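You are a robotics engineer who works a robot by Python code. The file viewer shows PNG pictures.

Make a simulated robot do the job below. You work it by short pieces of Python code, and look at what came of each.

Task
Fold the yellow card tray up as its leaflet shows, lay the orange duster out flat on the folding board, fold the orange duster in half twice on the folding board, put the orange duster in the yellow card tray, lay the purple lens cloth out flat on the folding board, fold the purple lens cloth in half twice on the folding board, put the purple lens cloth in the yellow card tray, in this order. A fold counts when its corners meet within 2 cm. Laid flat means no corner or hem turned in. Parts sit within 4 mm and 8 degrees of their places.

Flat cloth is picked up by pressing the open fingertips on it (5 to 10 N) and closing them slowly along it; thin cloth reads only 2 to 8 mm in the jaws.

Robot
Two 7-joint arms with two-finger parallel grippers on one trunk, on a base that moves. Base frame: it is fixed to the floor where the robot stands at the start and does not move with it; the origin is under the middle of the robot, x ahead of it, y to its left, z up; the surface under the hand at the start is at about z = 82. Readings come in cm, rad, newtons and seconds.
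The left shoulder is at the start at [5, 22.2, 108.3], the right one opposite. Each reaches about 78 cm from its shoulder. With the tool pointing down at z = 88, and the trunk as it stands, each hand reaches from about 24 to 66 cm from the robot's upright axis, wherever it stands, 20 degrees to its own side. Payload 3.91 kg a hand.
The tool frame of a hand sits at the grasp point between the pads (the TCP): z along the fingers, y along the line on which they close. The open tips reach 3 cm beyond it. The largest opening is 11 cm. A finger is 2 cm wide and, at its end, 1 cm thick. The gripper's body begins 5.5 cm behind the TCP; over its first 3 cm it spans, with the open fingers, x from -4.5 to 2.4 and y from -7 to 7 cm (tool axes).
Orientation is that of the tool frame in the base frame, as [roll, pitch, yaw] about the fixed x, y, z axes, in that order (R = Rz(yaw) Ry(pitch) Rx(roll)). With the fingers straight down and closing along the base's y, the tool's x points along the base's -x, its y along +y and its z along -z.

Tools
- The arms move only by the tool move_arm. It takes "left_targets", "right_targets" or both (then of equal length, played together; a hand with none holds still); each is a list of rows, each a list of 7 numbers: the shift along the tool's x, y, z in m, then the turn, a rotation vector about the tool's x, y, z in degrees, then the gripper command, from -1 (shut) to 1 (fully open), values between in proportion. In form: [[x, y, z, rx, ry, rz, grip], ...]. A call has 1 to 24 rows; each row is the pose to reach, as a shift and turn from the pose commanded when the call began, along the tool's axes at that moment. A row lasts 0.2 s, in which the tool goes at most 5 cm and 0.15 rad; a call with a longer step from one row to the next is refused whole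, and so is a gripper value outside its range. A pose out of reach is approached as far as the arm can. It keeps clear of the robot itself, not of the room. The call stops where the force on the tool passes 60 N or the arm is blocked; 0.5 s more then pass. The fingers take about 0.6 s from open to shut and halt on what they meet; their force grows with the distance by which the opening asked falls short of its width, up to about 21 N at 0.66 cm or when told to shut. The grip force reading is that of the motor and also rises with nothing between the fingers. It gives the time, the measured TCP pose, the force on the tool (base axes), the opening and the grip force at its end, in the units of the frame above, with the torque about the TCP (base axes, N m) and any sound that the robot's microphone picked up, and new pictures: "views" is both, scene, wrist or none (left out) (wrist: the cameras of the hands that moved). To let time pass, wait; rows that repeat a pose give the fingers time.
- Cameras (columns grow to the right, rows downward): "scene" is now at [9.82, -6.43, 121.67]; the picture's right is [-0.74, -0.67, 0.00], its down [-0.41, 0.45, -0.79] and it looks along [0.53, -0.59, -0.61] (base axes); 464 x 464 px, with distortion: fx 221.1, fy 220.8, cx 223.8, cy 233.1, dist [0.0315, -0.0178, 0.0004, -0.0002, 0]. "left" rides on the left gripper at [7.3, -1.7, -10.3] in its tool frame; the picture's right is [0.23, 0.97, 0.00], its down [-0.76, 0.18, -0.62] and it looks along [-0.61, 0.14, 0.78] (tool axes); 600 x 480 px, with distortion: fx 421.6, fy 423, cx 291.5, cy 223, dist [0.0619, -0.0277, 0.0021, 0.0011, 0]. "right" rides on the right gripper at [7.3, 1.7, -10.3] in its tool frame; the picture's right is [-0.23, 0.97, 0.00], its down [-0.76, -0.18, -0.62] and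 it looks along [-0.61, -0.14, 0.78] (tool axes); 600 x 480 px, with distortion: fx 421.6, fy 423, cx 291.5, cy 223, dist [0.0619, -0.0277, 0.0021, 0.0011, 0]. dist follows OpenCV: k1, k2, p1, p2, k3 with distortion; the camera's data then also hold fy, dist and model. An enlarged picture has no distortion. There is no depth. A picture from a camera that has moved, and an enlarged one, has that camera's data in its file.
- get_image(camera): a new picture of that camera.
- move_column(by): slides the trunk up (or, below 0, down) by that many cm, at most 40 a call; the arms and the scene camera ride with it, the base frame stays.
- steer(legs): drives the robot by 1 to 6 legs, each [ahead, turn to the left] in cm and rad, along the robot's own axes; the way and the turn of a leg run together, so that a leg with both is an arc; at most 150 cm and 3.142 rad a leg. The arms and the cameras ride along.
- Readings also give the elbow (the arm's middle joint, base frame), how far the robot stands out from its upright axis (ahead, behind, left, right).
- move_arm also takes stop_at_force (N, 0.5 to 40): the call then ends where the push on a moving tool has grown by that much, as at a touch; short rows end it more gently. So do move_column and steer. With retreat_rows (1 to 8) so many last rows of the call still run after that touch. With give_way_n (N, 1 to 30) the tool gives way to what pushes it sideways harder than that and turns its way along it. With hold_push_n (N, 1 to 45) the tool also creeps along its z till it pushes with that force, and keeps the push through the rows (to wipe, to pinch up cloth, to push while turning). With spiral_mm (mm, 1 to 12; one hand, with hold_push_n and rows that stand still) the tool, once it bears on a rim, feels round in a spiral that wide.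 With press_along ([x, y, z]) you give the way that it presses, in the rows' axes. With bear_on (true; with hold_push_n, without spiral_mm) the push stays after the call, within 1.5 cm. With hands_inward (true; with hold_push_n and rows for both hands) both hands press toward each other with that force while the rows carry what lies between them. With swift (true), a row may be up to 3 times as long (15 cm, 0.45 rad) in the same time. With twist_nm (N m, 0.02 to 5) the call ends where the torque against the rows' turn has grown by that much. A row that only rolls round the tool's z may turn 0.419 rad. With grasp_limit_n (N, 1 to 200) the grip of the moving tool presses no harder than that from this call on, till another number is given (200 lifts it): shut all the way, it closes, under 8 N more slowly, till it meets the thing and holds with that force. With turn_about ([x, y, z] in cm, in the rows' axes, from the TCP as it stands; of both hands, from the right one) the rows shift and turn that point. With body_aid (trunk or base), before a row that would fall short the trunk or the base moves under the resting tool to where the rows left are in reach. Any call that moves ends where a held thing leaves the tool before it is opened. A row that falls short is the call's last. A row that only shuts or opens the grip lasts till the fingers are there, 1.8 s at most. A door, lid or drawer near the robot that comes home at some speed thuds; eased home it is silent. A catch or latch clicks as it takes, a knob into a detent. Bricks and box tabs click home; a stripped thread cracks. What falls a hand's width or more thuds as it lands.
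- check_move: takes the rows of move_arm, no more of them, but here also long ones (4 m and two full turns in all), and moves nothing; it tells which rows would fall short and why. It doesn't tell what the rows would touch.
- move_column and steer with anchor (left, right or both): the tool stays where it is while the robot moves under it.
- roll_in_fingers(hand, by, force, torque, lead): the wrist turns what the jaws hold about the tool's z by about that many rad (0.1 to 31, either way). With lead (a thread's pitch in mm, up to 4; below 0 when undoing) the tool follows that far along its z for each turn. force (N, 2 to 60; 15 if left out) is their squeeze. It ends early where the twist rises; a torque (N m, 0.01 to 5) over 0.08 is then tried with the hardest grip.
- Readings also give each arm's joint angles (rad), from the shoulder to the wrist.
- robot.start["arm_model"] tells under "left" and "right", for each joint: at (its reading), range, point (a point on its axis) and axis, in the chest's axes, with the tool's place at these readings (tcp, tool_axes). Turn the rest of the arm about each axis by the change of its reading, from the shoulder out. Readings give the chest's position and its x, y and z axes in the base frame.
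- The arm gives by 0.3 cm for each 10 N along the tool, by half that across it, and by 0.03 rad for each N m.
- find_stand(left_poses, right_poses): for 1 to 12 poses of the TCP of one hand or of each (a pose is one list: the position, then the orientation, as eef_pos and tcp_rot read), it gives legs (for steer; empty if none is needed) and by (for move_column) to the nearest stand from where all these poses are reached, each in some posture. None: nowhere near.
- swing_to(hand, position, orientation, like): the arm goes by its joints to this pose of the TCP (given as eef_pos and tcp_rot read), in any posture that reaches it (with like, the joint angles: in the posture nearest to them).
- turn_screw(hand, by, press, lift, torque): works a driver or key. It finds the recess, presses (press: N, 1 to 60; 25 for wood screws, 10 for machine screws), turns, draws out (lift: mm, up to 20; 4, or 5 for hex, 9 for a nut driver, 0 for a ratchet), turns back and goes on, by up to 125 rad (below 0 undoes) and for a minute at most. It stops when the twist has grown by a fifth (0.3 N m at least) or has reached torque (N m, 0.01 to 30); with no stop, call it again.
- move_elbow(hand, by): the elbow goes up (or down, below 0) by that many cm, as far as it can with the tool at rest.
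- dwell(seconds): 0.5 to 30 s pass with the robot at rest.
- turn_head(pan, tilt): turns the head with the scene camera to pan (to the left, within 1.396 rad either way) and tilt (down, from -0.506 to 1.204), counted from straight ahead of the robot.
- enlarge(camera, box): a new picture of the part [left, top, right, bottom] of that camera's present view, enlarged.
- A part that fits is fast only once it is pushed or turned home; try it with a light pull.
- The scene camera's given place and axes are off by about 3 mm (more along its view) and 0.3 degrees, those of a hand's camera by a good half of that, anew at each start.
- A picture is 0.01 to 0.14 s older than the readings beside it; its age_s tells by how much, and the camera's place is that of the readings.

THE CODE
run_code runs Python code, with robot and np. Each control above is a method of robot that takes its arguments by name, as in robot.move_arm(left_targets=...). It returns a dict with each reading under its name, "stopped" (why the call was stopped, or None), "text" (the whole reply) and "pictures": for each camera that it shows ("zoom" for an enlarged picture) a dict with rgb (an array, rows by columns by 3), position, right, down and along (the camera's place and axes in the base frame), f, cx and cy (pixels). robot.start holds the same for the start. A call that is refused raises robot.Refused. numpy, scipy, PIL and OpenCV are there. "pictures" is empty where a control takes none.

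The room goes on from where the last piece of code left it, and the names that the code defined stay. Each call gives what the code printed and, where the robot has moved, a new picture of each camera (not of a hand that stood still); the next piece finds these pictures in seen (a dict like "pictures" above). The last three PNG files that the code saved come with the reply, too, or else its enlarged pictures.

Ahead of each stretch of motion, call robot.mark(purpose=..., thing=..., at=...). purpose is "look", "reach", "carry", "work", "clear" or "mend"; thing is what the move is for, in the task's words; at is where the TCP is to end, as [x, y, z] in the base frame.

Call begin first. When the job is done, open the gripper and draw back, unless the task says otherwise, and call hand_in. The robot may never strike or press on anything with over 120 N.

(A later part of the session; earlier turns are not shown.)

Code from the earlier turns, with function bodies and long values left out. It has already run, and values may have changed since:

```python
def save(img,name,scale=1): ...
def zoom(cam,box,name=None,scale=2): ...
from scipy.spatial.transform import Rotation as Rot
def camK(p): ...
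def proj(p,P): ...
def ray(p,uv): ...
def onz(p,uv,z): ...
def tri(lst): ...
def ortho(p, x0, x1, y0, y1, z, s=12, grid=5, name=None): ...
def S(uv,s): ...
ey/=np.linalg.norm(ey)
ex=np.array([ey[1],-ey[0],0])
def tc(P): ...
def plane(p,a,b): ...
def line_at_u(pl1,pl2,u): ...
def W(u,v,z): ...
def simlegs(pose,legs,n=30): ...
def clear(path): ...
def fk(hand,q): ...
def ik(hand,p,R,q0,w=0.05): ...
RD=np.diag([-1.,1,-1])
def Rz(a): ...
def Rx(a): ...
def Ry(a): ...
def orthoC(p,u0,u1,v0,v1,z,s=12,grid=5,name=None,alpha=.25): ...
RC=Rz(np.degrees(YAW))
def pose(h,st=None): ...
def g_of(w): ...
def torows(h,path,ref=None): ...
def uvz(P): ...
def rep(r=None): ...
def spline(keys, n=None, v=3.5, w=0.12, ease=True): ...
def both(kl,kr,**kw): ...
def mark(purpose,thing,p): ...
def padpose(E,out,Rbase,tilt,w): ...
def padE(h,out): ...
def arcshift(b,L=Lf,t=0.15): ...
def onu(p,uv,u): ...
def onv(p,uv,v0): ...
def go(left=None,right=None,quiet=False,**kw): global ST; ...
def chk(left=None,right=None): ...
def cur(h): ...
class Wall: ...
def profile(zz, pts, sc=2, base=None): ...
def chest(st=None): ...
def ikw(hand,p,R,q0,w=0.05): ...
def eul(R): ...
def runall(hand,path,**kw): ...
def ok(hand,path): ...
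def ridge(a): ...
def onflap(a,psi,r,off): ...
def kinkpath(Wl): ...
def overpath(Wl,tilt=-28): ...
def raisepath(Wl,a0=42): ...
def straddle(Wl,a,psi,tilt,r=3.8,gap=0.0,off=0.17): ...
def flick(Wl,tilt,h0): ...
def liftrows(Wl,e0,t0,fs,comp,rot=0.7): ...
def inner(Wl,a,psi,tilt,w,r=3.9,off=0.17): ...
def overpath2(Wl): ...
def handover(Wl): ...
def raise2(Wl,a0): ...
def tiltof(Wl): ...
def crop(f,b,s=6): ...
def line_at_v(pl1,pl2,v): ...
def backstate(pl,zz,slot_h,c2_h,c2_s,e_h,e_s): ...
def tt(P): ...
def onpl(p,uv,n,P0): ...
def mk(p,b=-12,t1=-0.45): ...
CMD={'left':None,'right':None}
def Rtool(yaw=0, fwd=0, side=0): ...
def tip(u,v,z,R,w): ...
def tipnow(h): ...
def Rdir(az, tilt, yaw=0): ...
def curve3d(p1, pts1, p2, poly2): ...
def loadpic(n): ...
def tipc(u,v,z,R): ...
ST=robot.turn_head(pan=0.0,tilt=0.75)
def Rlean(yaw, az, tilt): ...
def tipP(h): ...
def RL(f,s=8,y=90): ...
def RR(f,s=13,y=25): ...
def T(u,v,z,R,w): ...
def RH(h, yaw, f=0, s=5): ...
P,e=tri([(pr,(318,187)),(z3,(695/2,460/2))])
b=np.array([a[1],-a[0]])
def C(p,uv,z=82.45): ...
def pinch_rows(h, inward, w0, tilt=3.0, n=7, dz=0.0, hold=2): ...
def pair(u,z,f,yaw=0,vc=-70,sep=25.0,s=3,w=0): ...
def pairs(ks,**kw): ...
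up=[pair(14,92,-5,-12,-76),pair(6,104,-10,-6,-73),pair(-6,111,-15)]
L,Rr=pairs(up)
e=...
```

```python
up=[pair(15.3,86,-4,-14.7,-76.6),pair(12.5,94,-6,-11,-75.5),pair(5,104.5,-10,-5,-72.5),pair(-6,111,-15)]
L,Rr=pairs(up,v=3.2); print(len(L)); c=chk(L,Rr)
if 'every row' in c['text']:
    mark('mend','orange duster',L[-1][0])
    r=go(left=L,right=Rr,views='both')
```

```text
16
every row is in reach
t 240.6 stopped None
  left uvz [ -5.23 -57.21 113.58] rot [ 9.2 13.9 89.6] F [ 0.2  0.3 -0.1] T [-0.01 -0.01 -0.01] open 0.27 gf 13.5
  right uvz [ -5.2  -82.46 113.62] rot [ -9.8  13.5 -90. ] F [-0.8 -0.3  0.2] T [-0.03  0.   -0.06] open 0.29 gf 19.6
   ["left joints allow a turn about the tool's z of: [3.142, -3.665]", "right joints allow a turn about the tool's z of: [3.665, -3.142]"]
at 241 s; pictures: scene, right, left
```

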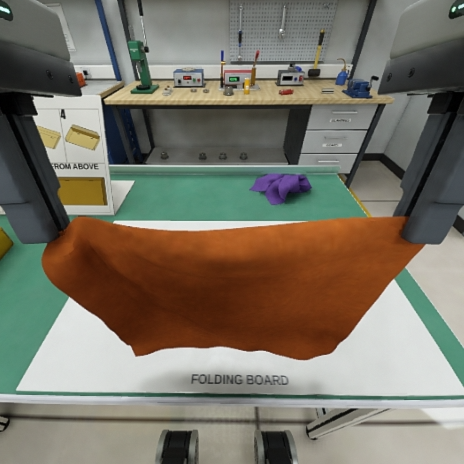

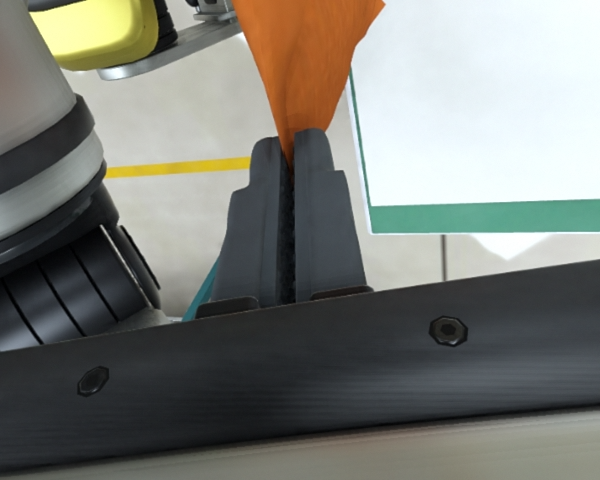

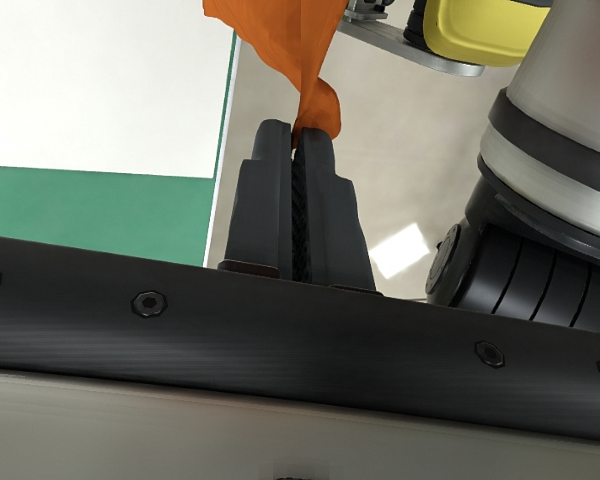

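```python
pl=seen['left'];pr=seen['right'];ps=seen['scene']
z3=zoom("scene",[100,200,380,480],'z3.png',2)
a1=zoom('left',[180,0,400,176],'zl.png',1.4)
a2=zoom('right',[200,0,420,176],'zr.png',1.4)
P,e=tri([(pl,(205,14)),(ps,(136,356))]);print(uvz(P),e)
```

```text
Traceback (most recent call last):
  File "code129", line 3, in <module>
    z3=zoom("scene",[100,200,380,480],'z3.png',2)
  File "code2", line 8, in zoom
    r=robot.enlarge(camera=cam,box=box)
Refused: 480 is not a number from 0 to 464
at 241 s; pictures: none, as the robot has not moved
```

```python
z3=zoom("scene",[100,184,380,464],'z3.png',2)
a1=zoom('left',[180,0,400,176],'zl.png',1.4)
a2=zoom('right',[200,0,420,176],'zr.png',1.4)
P,e=tri([(pl,(205,14)),(ps,(136,356))]);print(uvz(P),e)
```

```text
[ -5.69 -56.74  86.13] [np.float64(0.40329501216643937), np.float64(0.4032950121664303)]
at 243 s; pictures: z3.png, zl.png, zr.png
```

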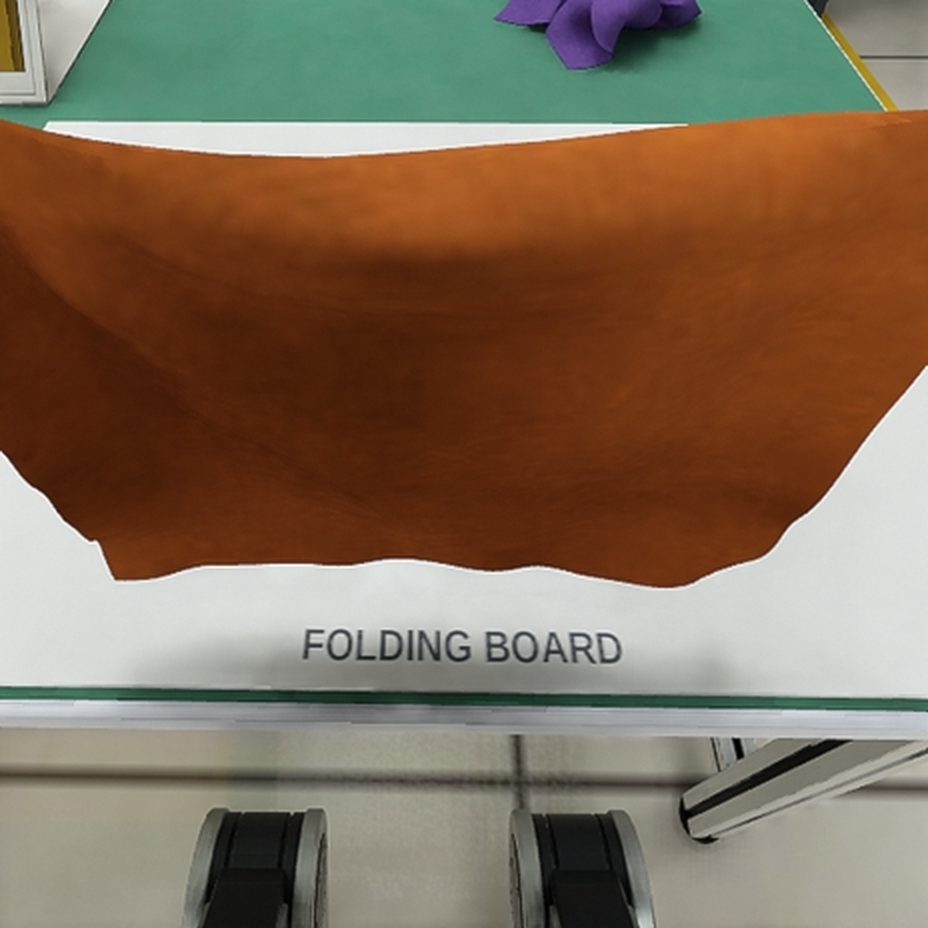

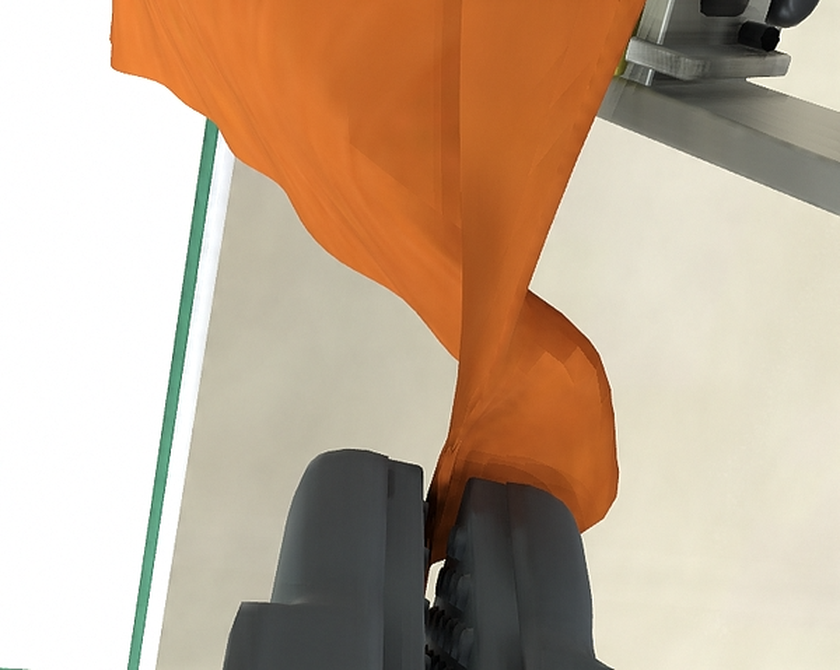

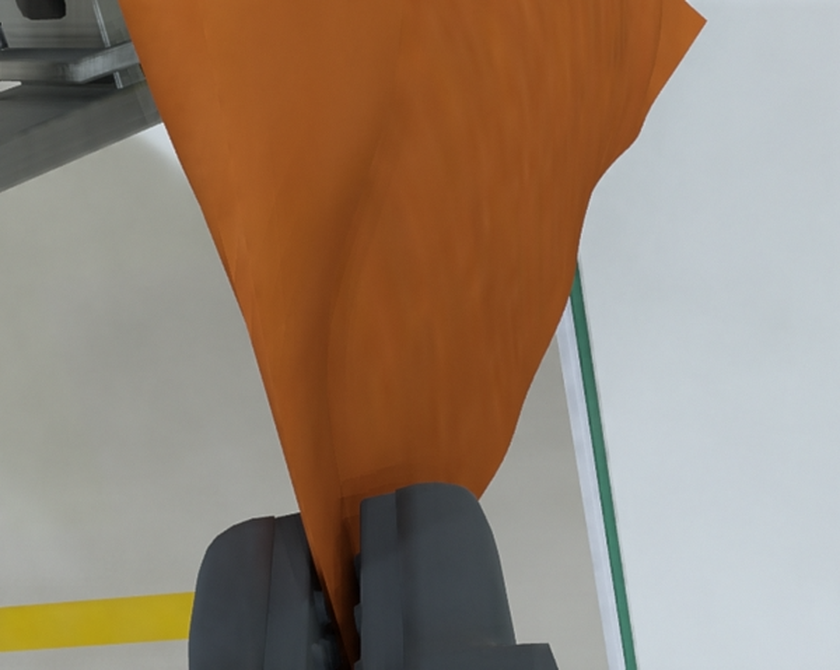

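```python
for z in (85,86,87,88,89): print(z,C(a2,(706/1.4,20/1.4),z))
ks=[pair(-9.5,107.6,-22),pair(-7,105.6,-22),pair(2,104,-20),pair(12.5,94.8,-20),pair(24,83.5,-25)]
L,Rr=pairs(ks,v=2.8); print(len(L)); c=chk(L[:24],Rr[:24])
```

```text
85 [ -5.3  -83.34  85.  ]
86 [ -5.18 -83.14  86.  ]
87 [ -5.07 -82.94  87.  ]
88 [ -4.95 -82.75  88.  ]
89 [ -4.83 -82.55  89.  ]
22
every row is in reach
at 243 s; pictures: scene
```

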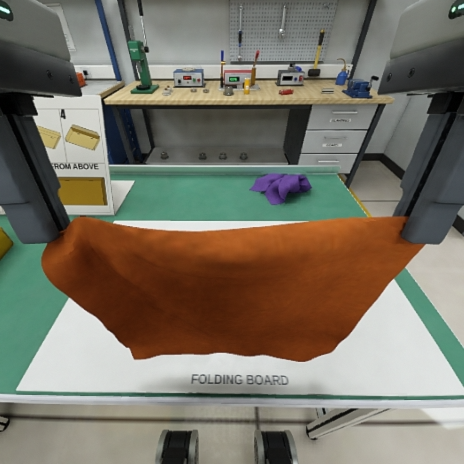

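```python
ks=[pair(-8.5,107.8,-20),pair(-6,105.8,-21),pair(2.5,104,-20),pair(13,94.6,-20),pair(24,83.5,-25)]
L,Rr=pairs(ks,v=2.8); print(len(L)); c=chk(L[:24],Rr[:24])
if 'every row' in c['text'] and len(L)<=24:
    mark('work','orange duster',L[-1][0])
    r=go(left=L,right=Rr,views='both')
    z3=zoom("scene",[140,190,340,390],'z3.png',2)
```

```text
21
every row is in reach
t 247.6 stopped None
  left uvz [ 25.25 -57.36  85.77] rot [17.1 21.9 89.1] F [-0.3 -0.3 -0.2] T [-0.04 -0.05 -0.02] open 0.27 gf 13.5
  right uvz [ 25.25 -82.67  85.87] rot [-17.3  21.7 -89.1] F [-0.1  0.4  0.1] T [-0.02 -0.03 -0.01] open 0.25 gf 19.7
   ["left joints allow a turn about the tool's z of: [1.745, -4.363]", "right joints allow a turn about the tool's z of: [4.363, -1.745]"]
at 248 s; pictures: scene, right, left, z3.png
```

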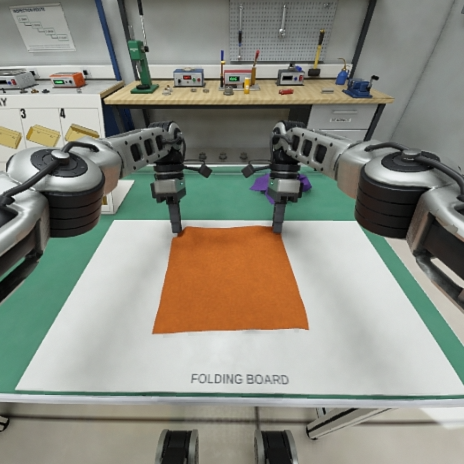

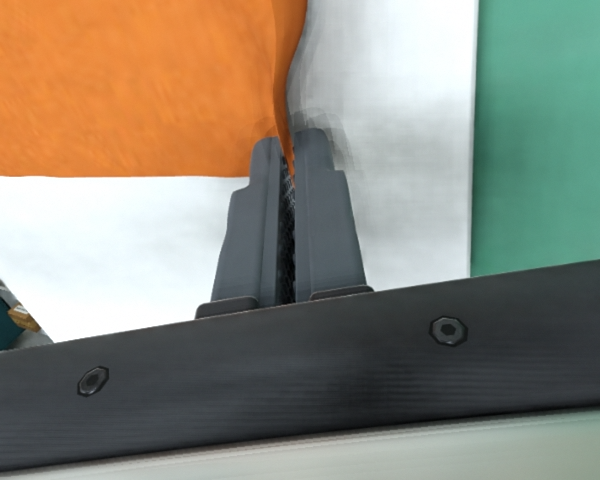

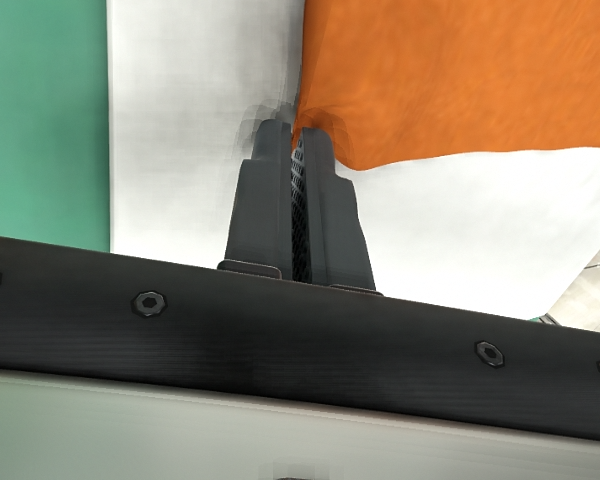

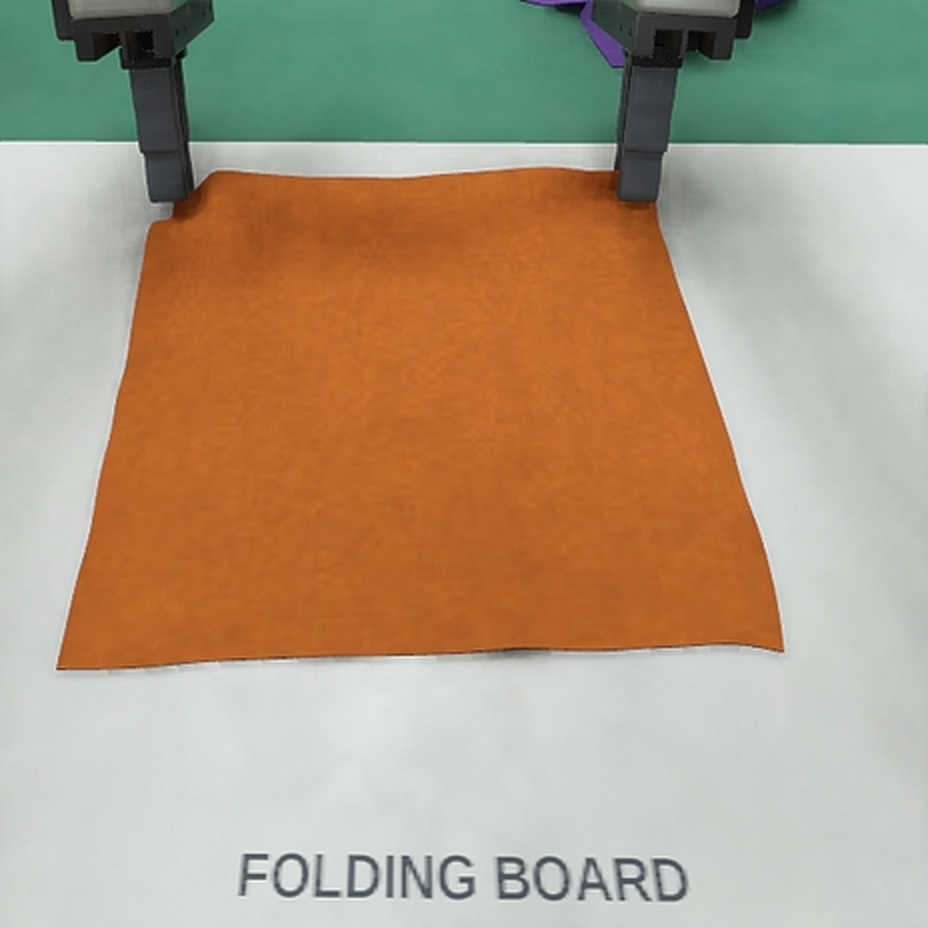

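```python
k1=pair(24.3,83.8,-25,w=1.8);k2=pair(25,84.8,-23,w=4);k3=pair(25.8,88,-6,w=5.2,s=2,sep=25.2)
L,Rr=both([k2[0],k3[0]],[k2[1],k3[1]])
mark('clear','orange duster',L[-1][0])
r=go(left=[k1[0],k2[0]]+L,right=[k1[1],k2[1]]+Rr,views='both')
z3=zoom("scene",[140,190,340,390],'z3.png',2)
orthoC(z3,-8,32,-94,-46,82.5,s=20,name='o.png')
```

```text
t 249.5 stopped None
  left uvz [ 26.15 -57.28  90.51] rot [ 2.9  6.2 89.7] F [-0.1 -0.8  0. ] T [ 0.01 -0.01 -0.04] open 5.2 gf 0.1
  right uvz [ 26.19 -82.63  90.6 ] rot [ -3.3   6.2 -90. ] F [ 0.1  0.5 -0.2] T [0.02 0.01 0.02] open 5.23 gf 0.1
   ["left joints allow a turn about the tool's z of: [2.094, -4.014]", "right joints allow a turn about the tool's z of: [4.014, -2.094]"]
at 250 s; pictures: scene, right, left, z3.png, o.png
```

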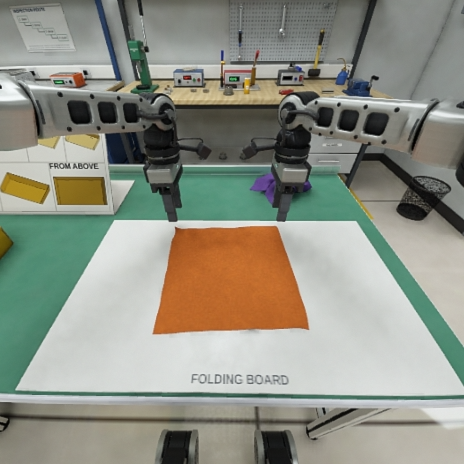

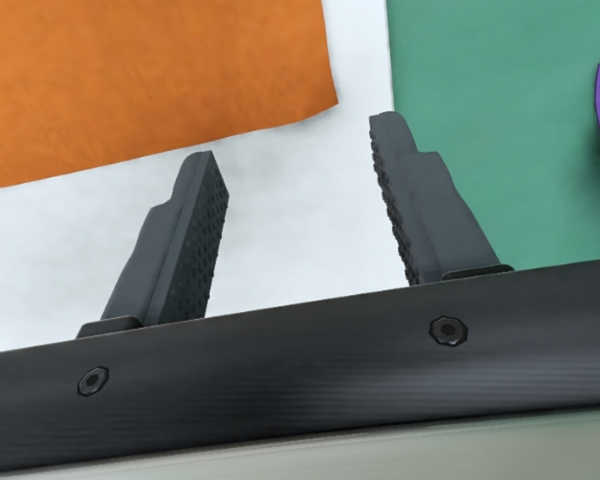

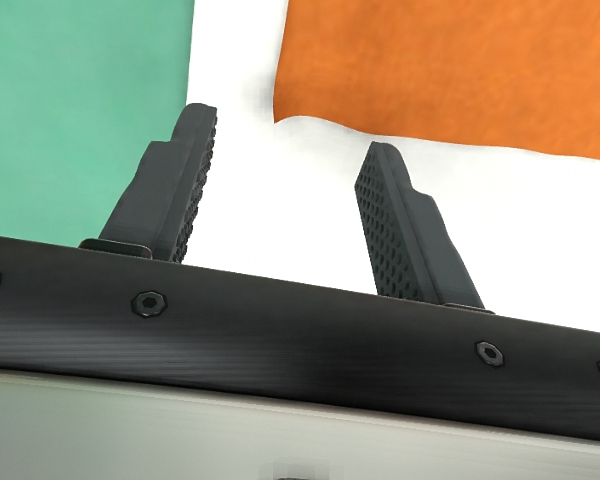

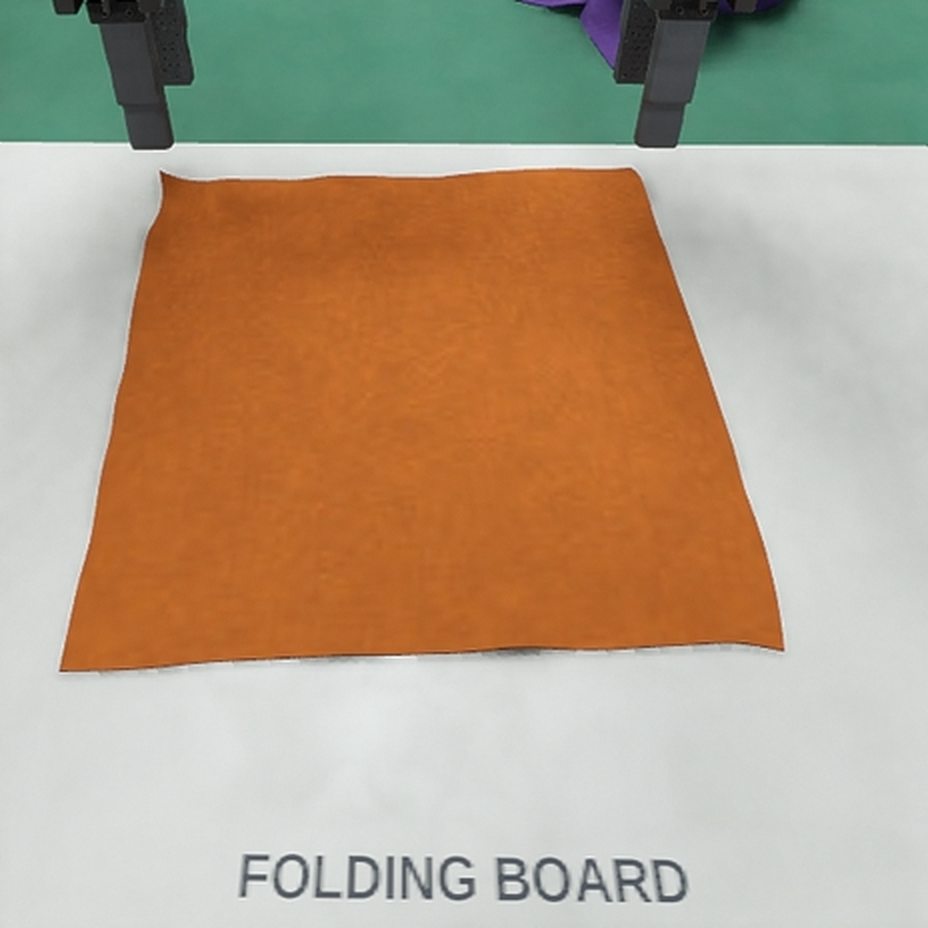

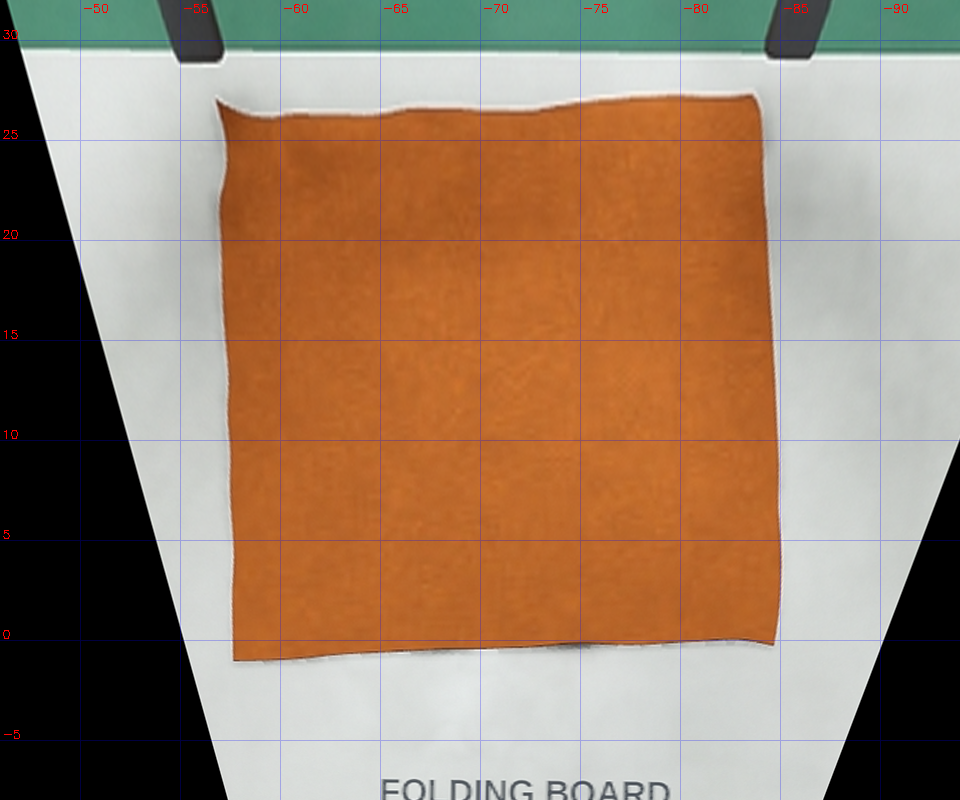

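```python
pl=seen['left'];pr=seen['right'];ps=seen['scene']
P,e=tri([(pl,(274,123)),(z3,(160/2,170/2))]);print('FL',uvz(P),e, C(pl,(274,123)))
P,e=tri([(pr,(338,103)),(z3,(637/2,170/2))]);print('FR',uvz(P),e, C(pr,(338,103)))
print('NL',C(z3,(60/2,670/2)),'NR',C(z3,(784/2,651/2)))
print('left side',C(pl,(400,136)),C(pl,(500,146)),C(pl,(595,158)),'far',C(pl,(282,50)),C(pl,(288,2)))
print('right side',C(pr,(250,132)),C(pr,(150,153)),C(pr,(3,186)),'far',C(pr,(328,50)),C(pr,(321,2)))
a1=zoom('left',[230,50,390,178],'zl.png',1.2)
a2=zoom('right',[230,40,390,168],'zr.png',1.2)
```

```text
FL [ 26.  -56.9  83.5] [np.float64(0.2909636681068687), np.float64(0.29096366810688234)] [ 25.83 -56.13  82.45]
FR [ 27.27 -83.73  82.13] [np.float64(0.350653573869872), np.float64(0.35065357386986634)] [ 27.3  -83.23  82.45]
NL [ -1.01 -57.71  82.45] NR [ -0.29 -84.73  82.45]
left side [ 19.54 -56.54  82.45] [ 14.11 -56.88  82.45] [  8.49 -57.09  82.45] far [ 26.14 -59.38  82.45] [ 26.28 -61.18  82.45]
right side [ 22.88 -83.87  82.45] [ 17.34 -84.09  82.45] [  7.85 -84.62  82.45] far [ 27.26 -80.89  82.45] [ 27.3  -79.07  82.45]
at 250 s; pictures: zl.png, zr.png
```

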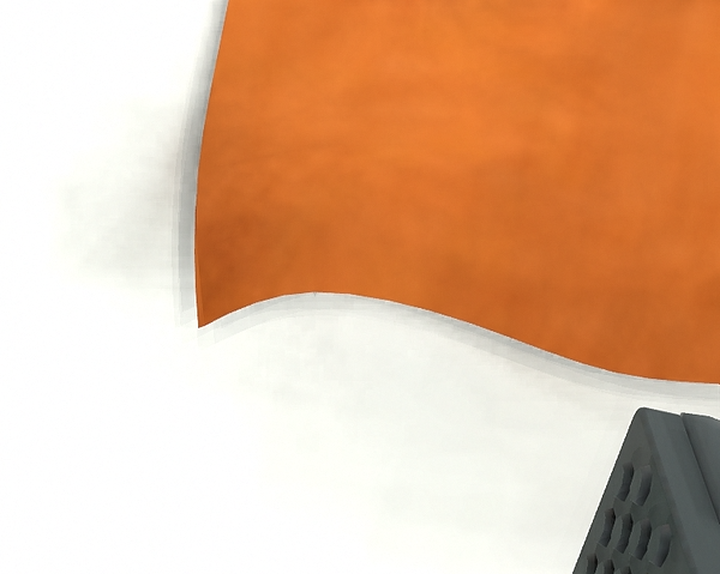

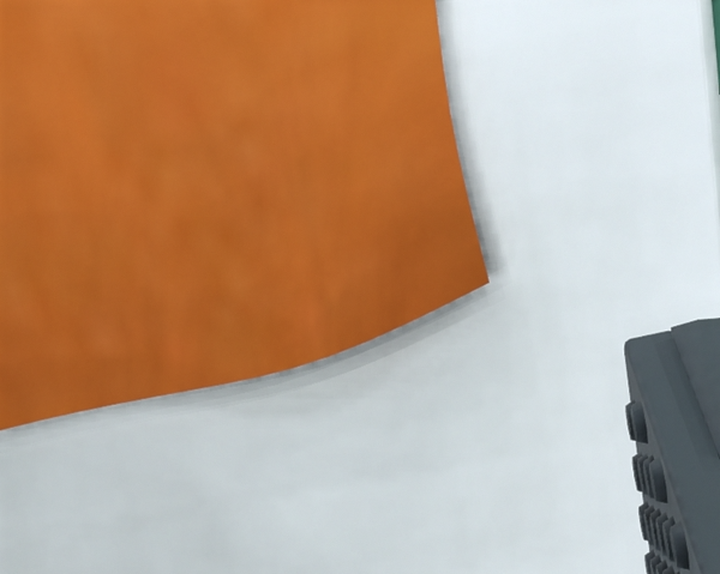

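```python
def dirv(az): return np.array([np.cos(np.radians(az)),np.sin(np.radians(az))])
def RT(yaw,az=0,tilt=0):
    # tool yaw as before (0: camera on the robot's side); tips lean by tilt toward azimuth az (card frame)
    return RC@Rz(az)@Ry(-tilt)@Rz(-az)@Rz(yaw)@RD
print(np.abs(RT(90,0,20)-RH('left',0,20,0)).max())
cy=1.7
FL=np.array([26.1,-56.5]);FR=np.array([27.3,-83.25]);NL=np.array([-1.0,-57.4]);NR=np.array([-0.3,-84.4])
azL=225+cy; azR=135+cy
w0=4.6; dep=2.9
cl=FL+dirv(azL)*(dep-w0/2); cr=FR+dirv(azR)*(dep-w0/2)
PL=T(cl[0],cl[1],82.8,RT(135+cy,azL,3),w0); PR=T(cr[0],cr[1],82.8,RT(-135+cy,azR,3),w0)
HL=T(cl[0],cl[1],85.5,RT(130+cy,azL,3),w0); HR=T(cr[0],cr[1],85.5,RT(-130+cy,azR,3),w0)
L,Rr=both([cur('left'),HL,PL],[cur('right'),HR,PR],v=2,w=0.135); print(len(L))
def foldkeys(A,B,yawA,yawB,azA,azB,tA,tB,H,zA=82.45,zB=83.6,n=6):
    ks=[]
    for i in range(1,n+1):
        t=i/n; s=(1-np.cos(np.pi*t))/2; s=0.6*s+0.4*t
        p=A+(B-A)*s; z=zA+(zB-zA)*t+H*np.sin(np.pi*t)
        lean=dirv(azA)*tA*(1-t)+dirv(azB)*tB*t
        ks.append(T(p[0],p[1],z,RT(yawA+(yawB-yawA)*t,np.degrees(np.arctan2(lean[1],lean[0])),np.linalg.norm(lean)),0))
    return ks
AL=FL+dirv(azL)*dep;AR=FR+dirv(azR)*dep
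BL=NL+dirv(-45+cy)*(dep-0.3);BR=NR+dirv(45+cy)*(dep-0.3)
print(AL,AR,BL,BR,np.linalg.norm(AL-AR),np.linalg.norm(BL-BR))
for tB in (20,25,30):
    kl=foldkeys(AL,BL,135+cy,45+cy,azL,-45+cy,3,tB,8.5);kr=foldkeys(AR,BR,-135+cy,-45+cy,azR,45+cy,3,tB,8.5)
    c=chk([PL]+kl,[PR]+kr)
```

```text
0.0
10
[ 24.11112678 -58.610541  ] [ 25.189459   -81.26112678] [  0.89220917 -59.18312772] [  1.48312772 -82.50779083] 22.676239470773847 23.332147223106308
left hand would fall short: row 7 (row 7: joint 4 at its end (1 is at the shoulder); short by 1.0 cm and 0.052 rad; the last pose is in reach with the trunk moved by 5.0 cm; with body_aid the robot looks for a place from which the rows are in reach)
left hand would fall short: row 7 (row 7: joint 4 at its end (1 is at the shoulder); short by 3.3 cm and 0.175 rad; the last pose is in reach with the trunk moved by 5.0 cm; with body_aid the robot looks for a place from which the rows are in reach)
right hand would fall short: row 7 (row 7: joint 4 at its end (1 is at the shoulder); short by 2.5 cm and 0.14 rad; the last pose is in reach with the trunk moved by 5.0 cm; with body_aid the robot looks for a place from which the rows are in reach)
left hand would fall short: row 7 (row 7: joint 4 at its end (1 is at the shoulder); short by 5.1 cm and 0.279 rad; the last pose is in reach with the trunk moved by 10.0 cm; with body_aid the robot looks for a place from which the rows are in reach)
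right hand would fall short: row 7 (row 7: joint 4 at its end (1 is at the shoulder); short by 4.3 cm and 0.244 rad; the last pose is in reach with the trunk moved by 10.0 cm; with body_aid the robot looks for a place from which the rows are in reach)
at 250 s; pictures: scene
```

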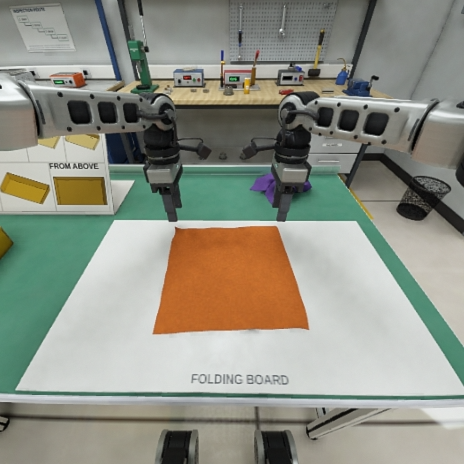

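```python
mark('reach','orange duster',PL[0])
r=robot.move_column(by=7,anchor='both'); ST=r; CMD['left']=None;CMD['right']=None
print(r['stopped'],tipnow('left'),tipnow('right'))
for tB in (25,30):
    kl=foldkeys(AL,BL,135+cy,45+cy,azL,-45+cy,3,tB,8.5);kr=foldkeys(AR,BR,-135+cy,-45+cy,azR,45+cy,3,tB,8.5)
    c=chk([PL]+kl,[PR]+kr)
L,Rr=both([cur('left'),HL,PL],[cur('right'),HR,PR],v=2,w=0.135); c=chk(L,Rr)
if 'every row' in c['text']:
    r=go(left=L,right=Rr,quiet=True)
    r=go(left=[L[-1]]*3,right=[Rr[-1]]*3,hold_push_n=6,views='wrist')
    print(tipnow('left'),tipnow('right'))
```

```text
None [ 25.86 -57.35  87.48] [ 25.88 -82.62  87.55]
every row is in reach
every row is in reach
every row is in reach
t 254.3 stopped None
  left uvz [ 25.87 -56.76  85.4 ] rot [  1.3   3.6 136.9] F [-1.5  1.3  5.5] T [ 0.2  -0.12  0.04] open 4.69 gf 0.0
  right uvz [ 27.01 -83.03  85.33] rot [  -1.5    3.  -133.1] F [-0.7 -0.3  4.4] T [-0.11 -0.14 -0.05] open 4.73 gf 0.1
   ["left joints allow a turn about the tool's z of: [2.793, -3.142]", "right joints allow a turn about the tool's z of: [3.316, -2.793]"]
[ 25.76 -56.88  82.4 ] [ 26.9  -82.94  82.33]
at 254 s; pictures: scene, right, left
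```

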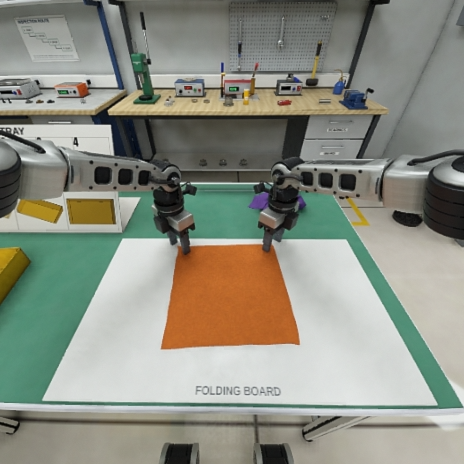

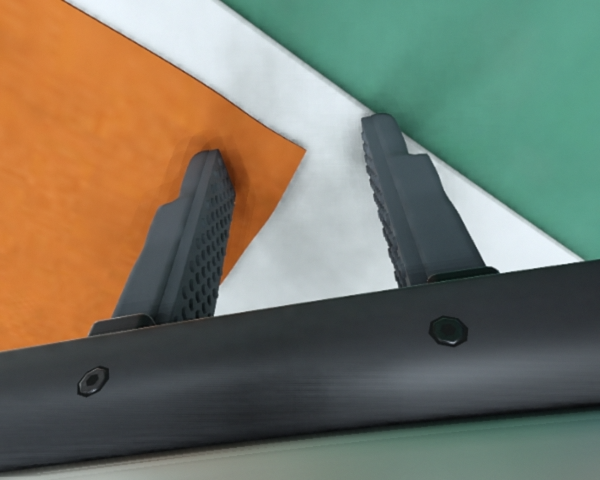

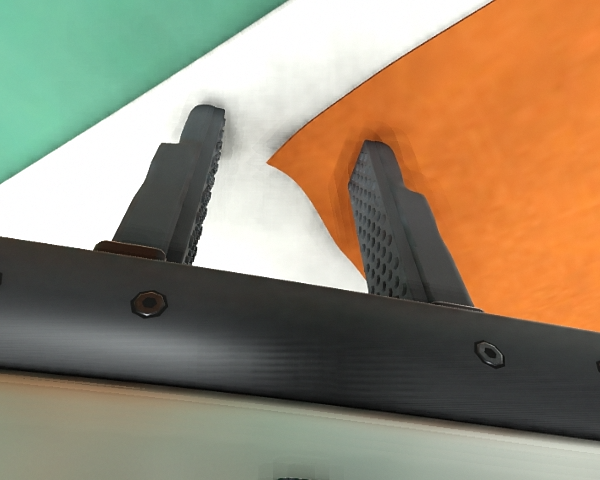

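```python
L=pinch_rows('left',dirv(azL),4.7,tilt=0,n=6,dz=-0.08,hold=1);Rr=pinch_rows('right',dirv(azR),4.7,tilt=0,n=6,dz=-0.08,hold=1)
r=go(left=L,right=Rr,views='both')
print(tipnow('left'),tipnow('right'))
a1=zoom('left',[210,40,390,184],'zl.png',1.3)
a2=zoom('right',[200,40,380,184],'zr.png',1.3)
z3=zoom("scene",[130,200,330,400],'z3.png',2)
```

```text
t 261.0 stopped None
  left uvz [ 24.39 -58.5   85.36] rot [  1.2   3.4 136.8] F [1.7 1.1 4.9] T [-0.   -0.04 -0.01] open 0.26 gf 2.9
  right uvz [ 25.34 -81.42  85.59] rot [  -1.1    3.4 -133.3] F [ 1.3 -0.2  4. ] T [-0.04  0.    0.01] open 0.28 gf 3.6
   ["left joints allow a turn about the tool's z of: [2.967, -3.142]", "right joints allow a turn about the tool's z of: [3.142, -2.793]"]
[ 24.29 -58.61  82.36] [ 25.25 -81.31  82.59]
at 261 s; pictures: scene, right, left, zl.png, zr.png, z3.png
```

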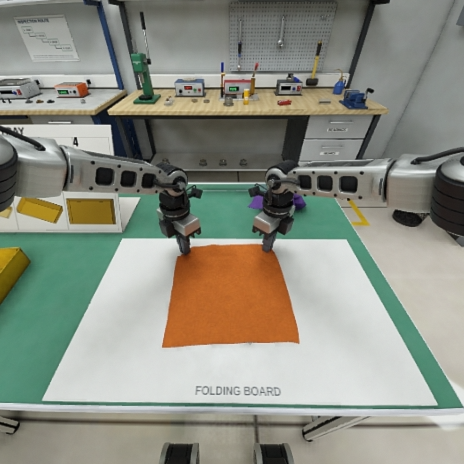

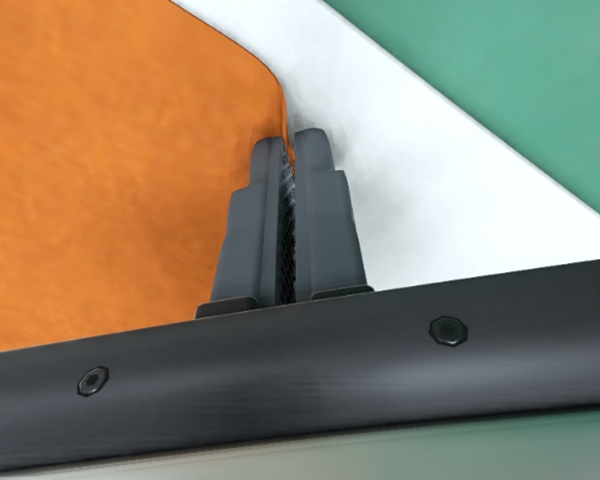

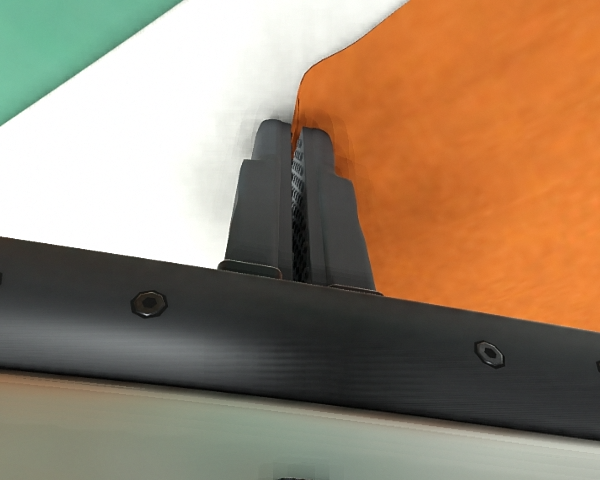

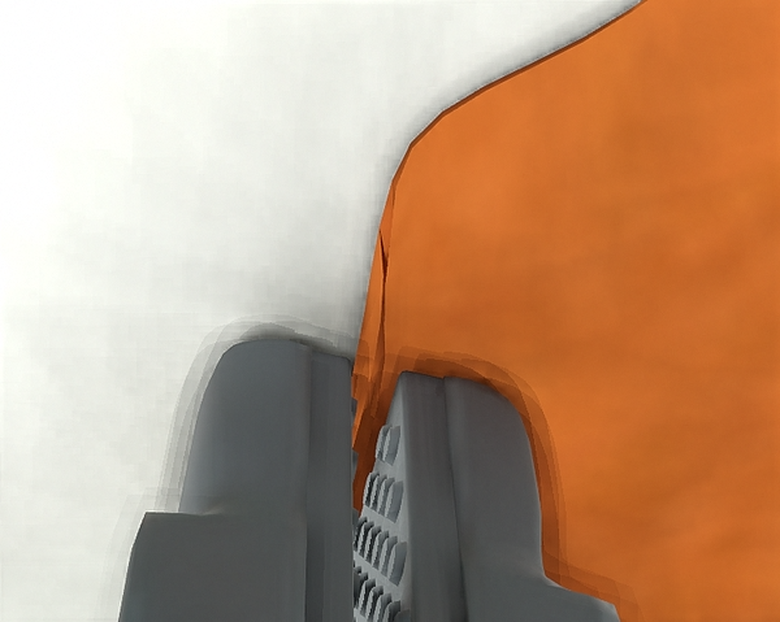

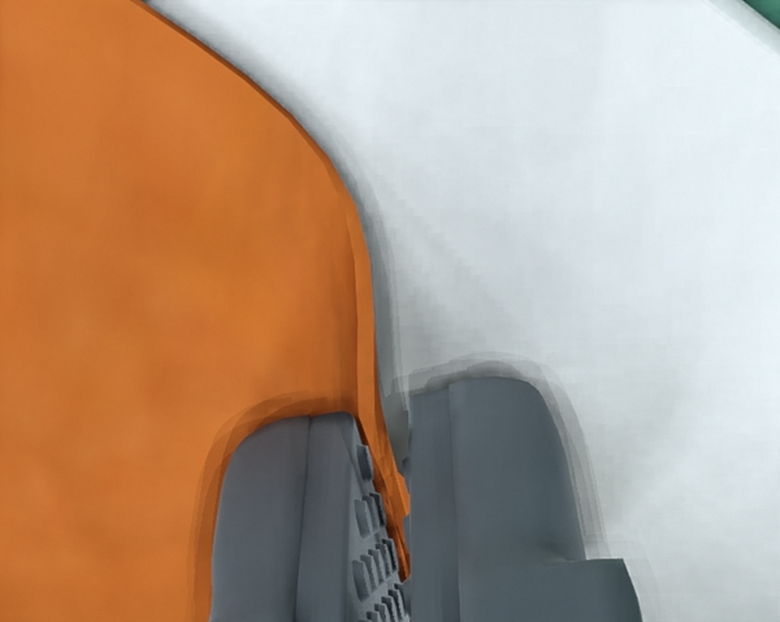

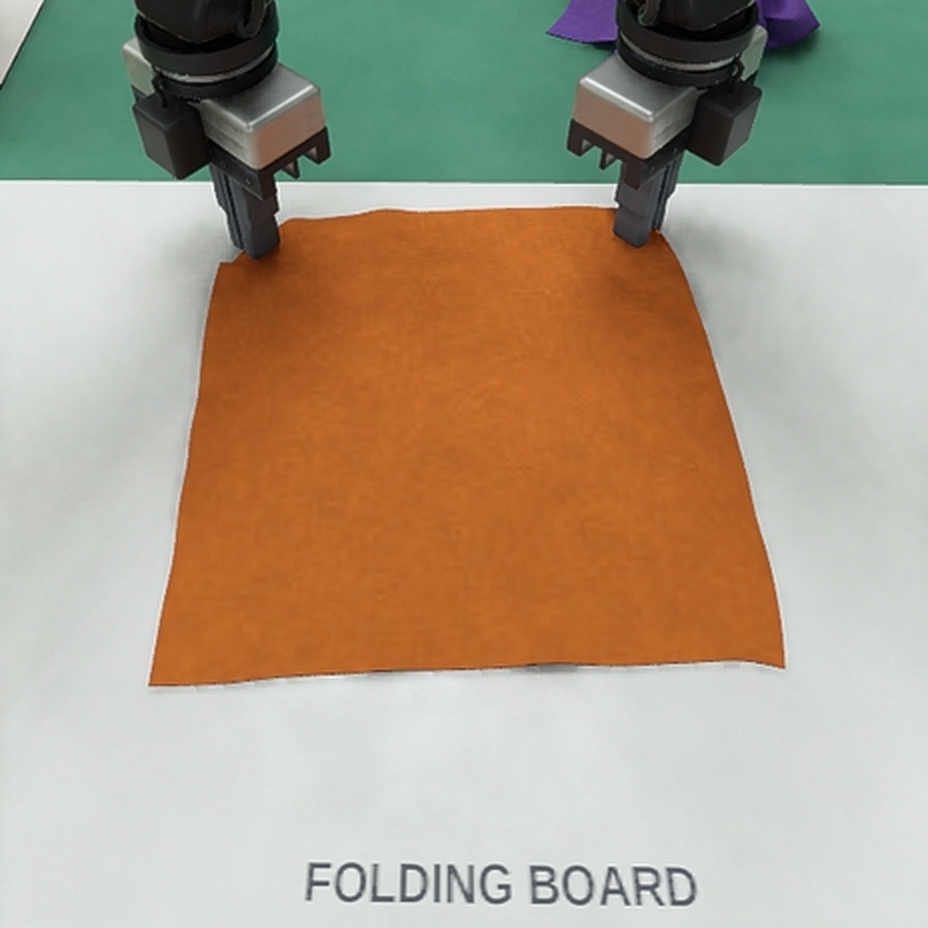

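```python
print({k:ST[k] for k in ST if 'finger' in k or 'opening' in k})
nl=C(z3,(148/2,686/2));nr=C(z3,(786/2,668/2));print(nl,nr)
NL=nl[:2]+[0,0.35];NR=nr[:2]+[0,0.35]
AL=tipnow('left')[:2];AR=tipnow('right')[:2]
BL=NL+dirv(-45+cy)*2.6;BR=NR+dirv(45+cy)*2.6
print(AL,AR,BL,BR,np.linalg.norm(AL-AR),np.linalg.norm(BL-BR))
kl=foldkeys(AL,BL,135+cy,45+cy,azL,-45+cy,3,28,8.5,zB=83.8);kr=foldkeys(AR,BR,-135+cy,-45+cy,azR,45+cy,3,28,8.5,zB=83.8)
L,Rr=both([cur('left')]+kl,[cur('right')]+kr,v=2.5,w=0.13);print(len(L))
c=chk(L,Rr)
n=len(L)-4
print(uvz(L[n-1][0]))
if 'every row' in c['text']:
    mark('work','orange duster',L[-1][0])
    r=go(left=L[:n],right=Rr[:n],views='both')
    z3=zoom("scene",[130,200,330,400],'z3.png',2)
```

```text
{'left_opening': 0.26, 'left_finger_force': 2.9, 'right_opening': 0.28, 'right_finger_force': 3.6}
[ -0.72 -57.85  82.45] [ 2.000e-02 -8.480e+01  8.245e+01]
[ 24.29 -58.61] [ 25.25 -81.31] [  1.17220917 -59.28312772] [  1.80312772 -82.55779083] 22.720290491100684 23.28321286277466
17
every row is in reach
[  3.36 -58.38  91.15]
t 264.1 stopped None
  left uvz [  3.16 -58.5   90.96] rot [-23.3  -5.3  63.5] F [1.6 0.2 0.9] T [0. 0. 0.] open 0.19 gf 21.3
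  right uvz [  3.96 -83.08  91.03] rot [ 23.4  -4.8 -60.2] F [ 0.2 -0.1 -0.4] T [-0.01  0.02  0.  ] open 0.25 gf 3.9
   ["left joints allow a turn about the tool's z of: [2.967, -3.491]", "right joints allow a turn about the tool's z of: [3.665, -2.793]"]
at 264 s; pictures: scene, right, left, z3.png
```

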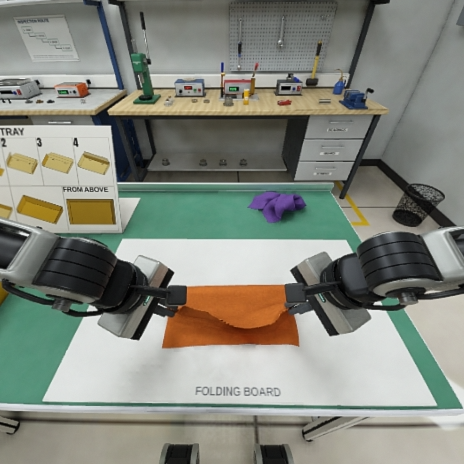

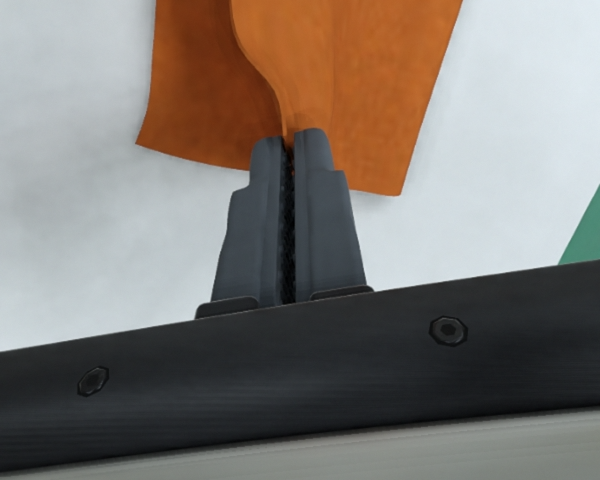

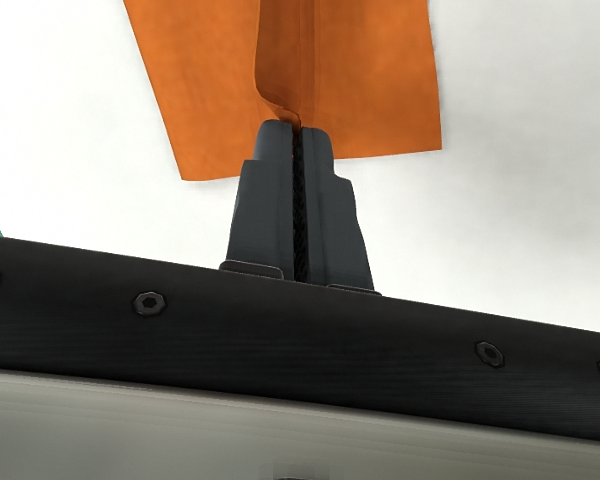

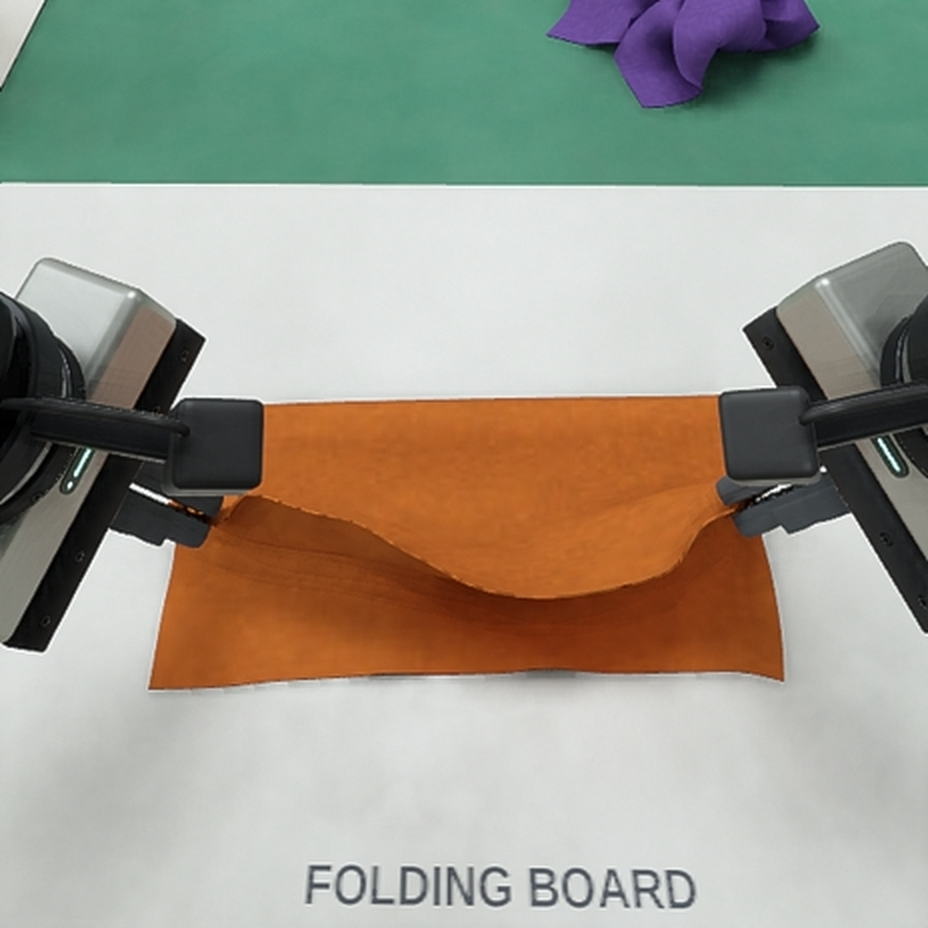

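```python
pl=seen['left'];pr=seen['right']
nl=C(pl,(441,150));fl=C(pl,(183,181),82.8);nr=C(pr,(135,143));fr=C(pr,(400,196),82.8)
print(nl,fl,nr,fr); tl=tipnow('left');tr=tipnow('right');print(tl,tr)
print('left',np.linalg.norm(nl-fl),np.linalg.norm(fl-tl),'right',np.linalg.norm(nr-fr),np.linalg.norm(fr-tr))
print(C(z3,(148/2,689/2)),C(z3,(784/2,682/2)))
a1=zoom('left',[170,40,390,216],'zl.png',1.3)
a2=zoom('right',[200,40,420,216],'zr.png',1.3)
zz=zoom("scene",[160,285,220,345],'z3.png',1.6)
```

```text
[ -0.72 -57.57  82.45] [ 12.91 -57.13  82.8 ] [ -0.39 -84.22  82.45] [ 14.04 -85.1   82.8 ]
[  3.98 -59.31  88.19] [  4.73 -82.22  88.26]
left 13.64159081632344 10.655956080990574 right 14.461044222323642 11.170590852770502
[ -0.73 -57.82  82.45] [ -0.43 -84.63  82.45]
at 264 s; pictures: zl.png, zr.png, z3.png
```

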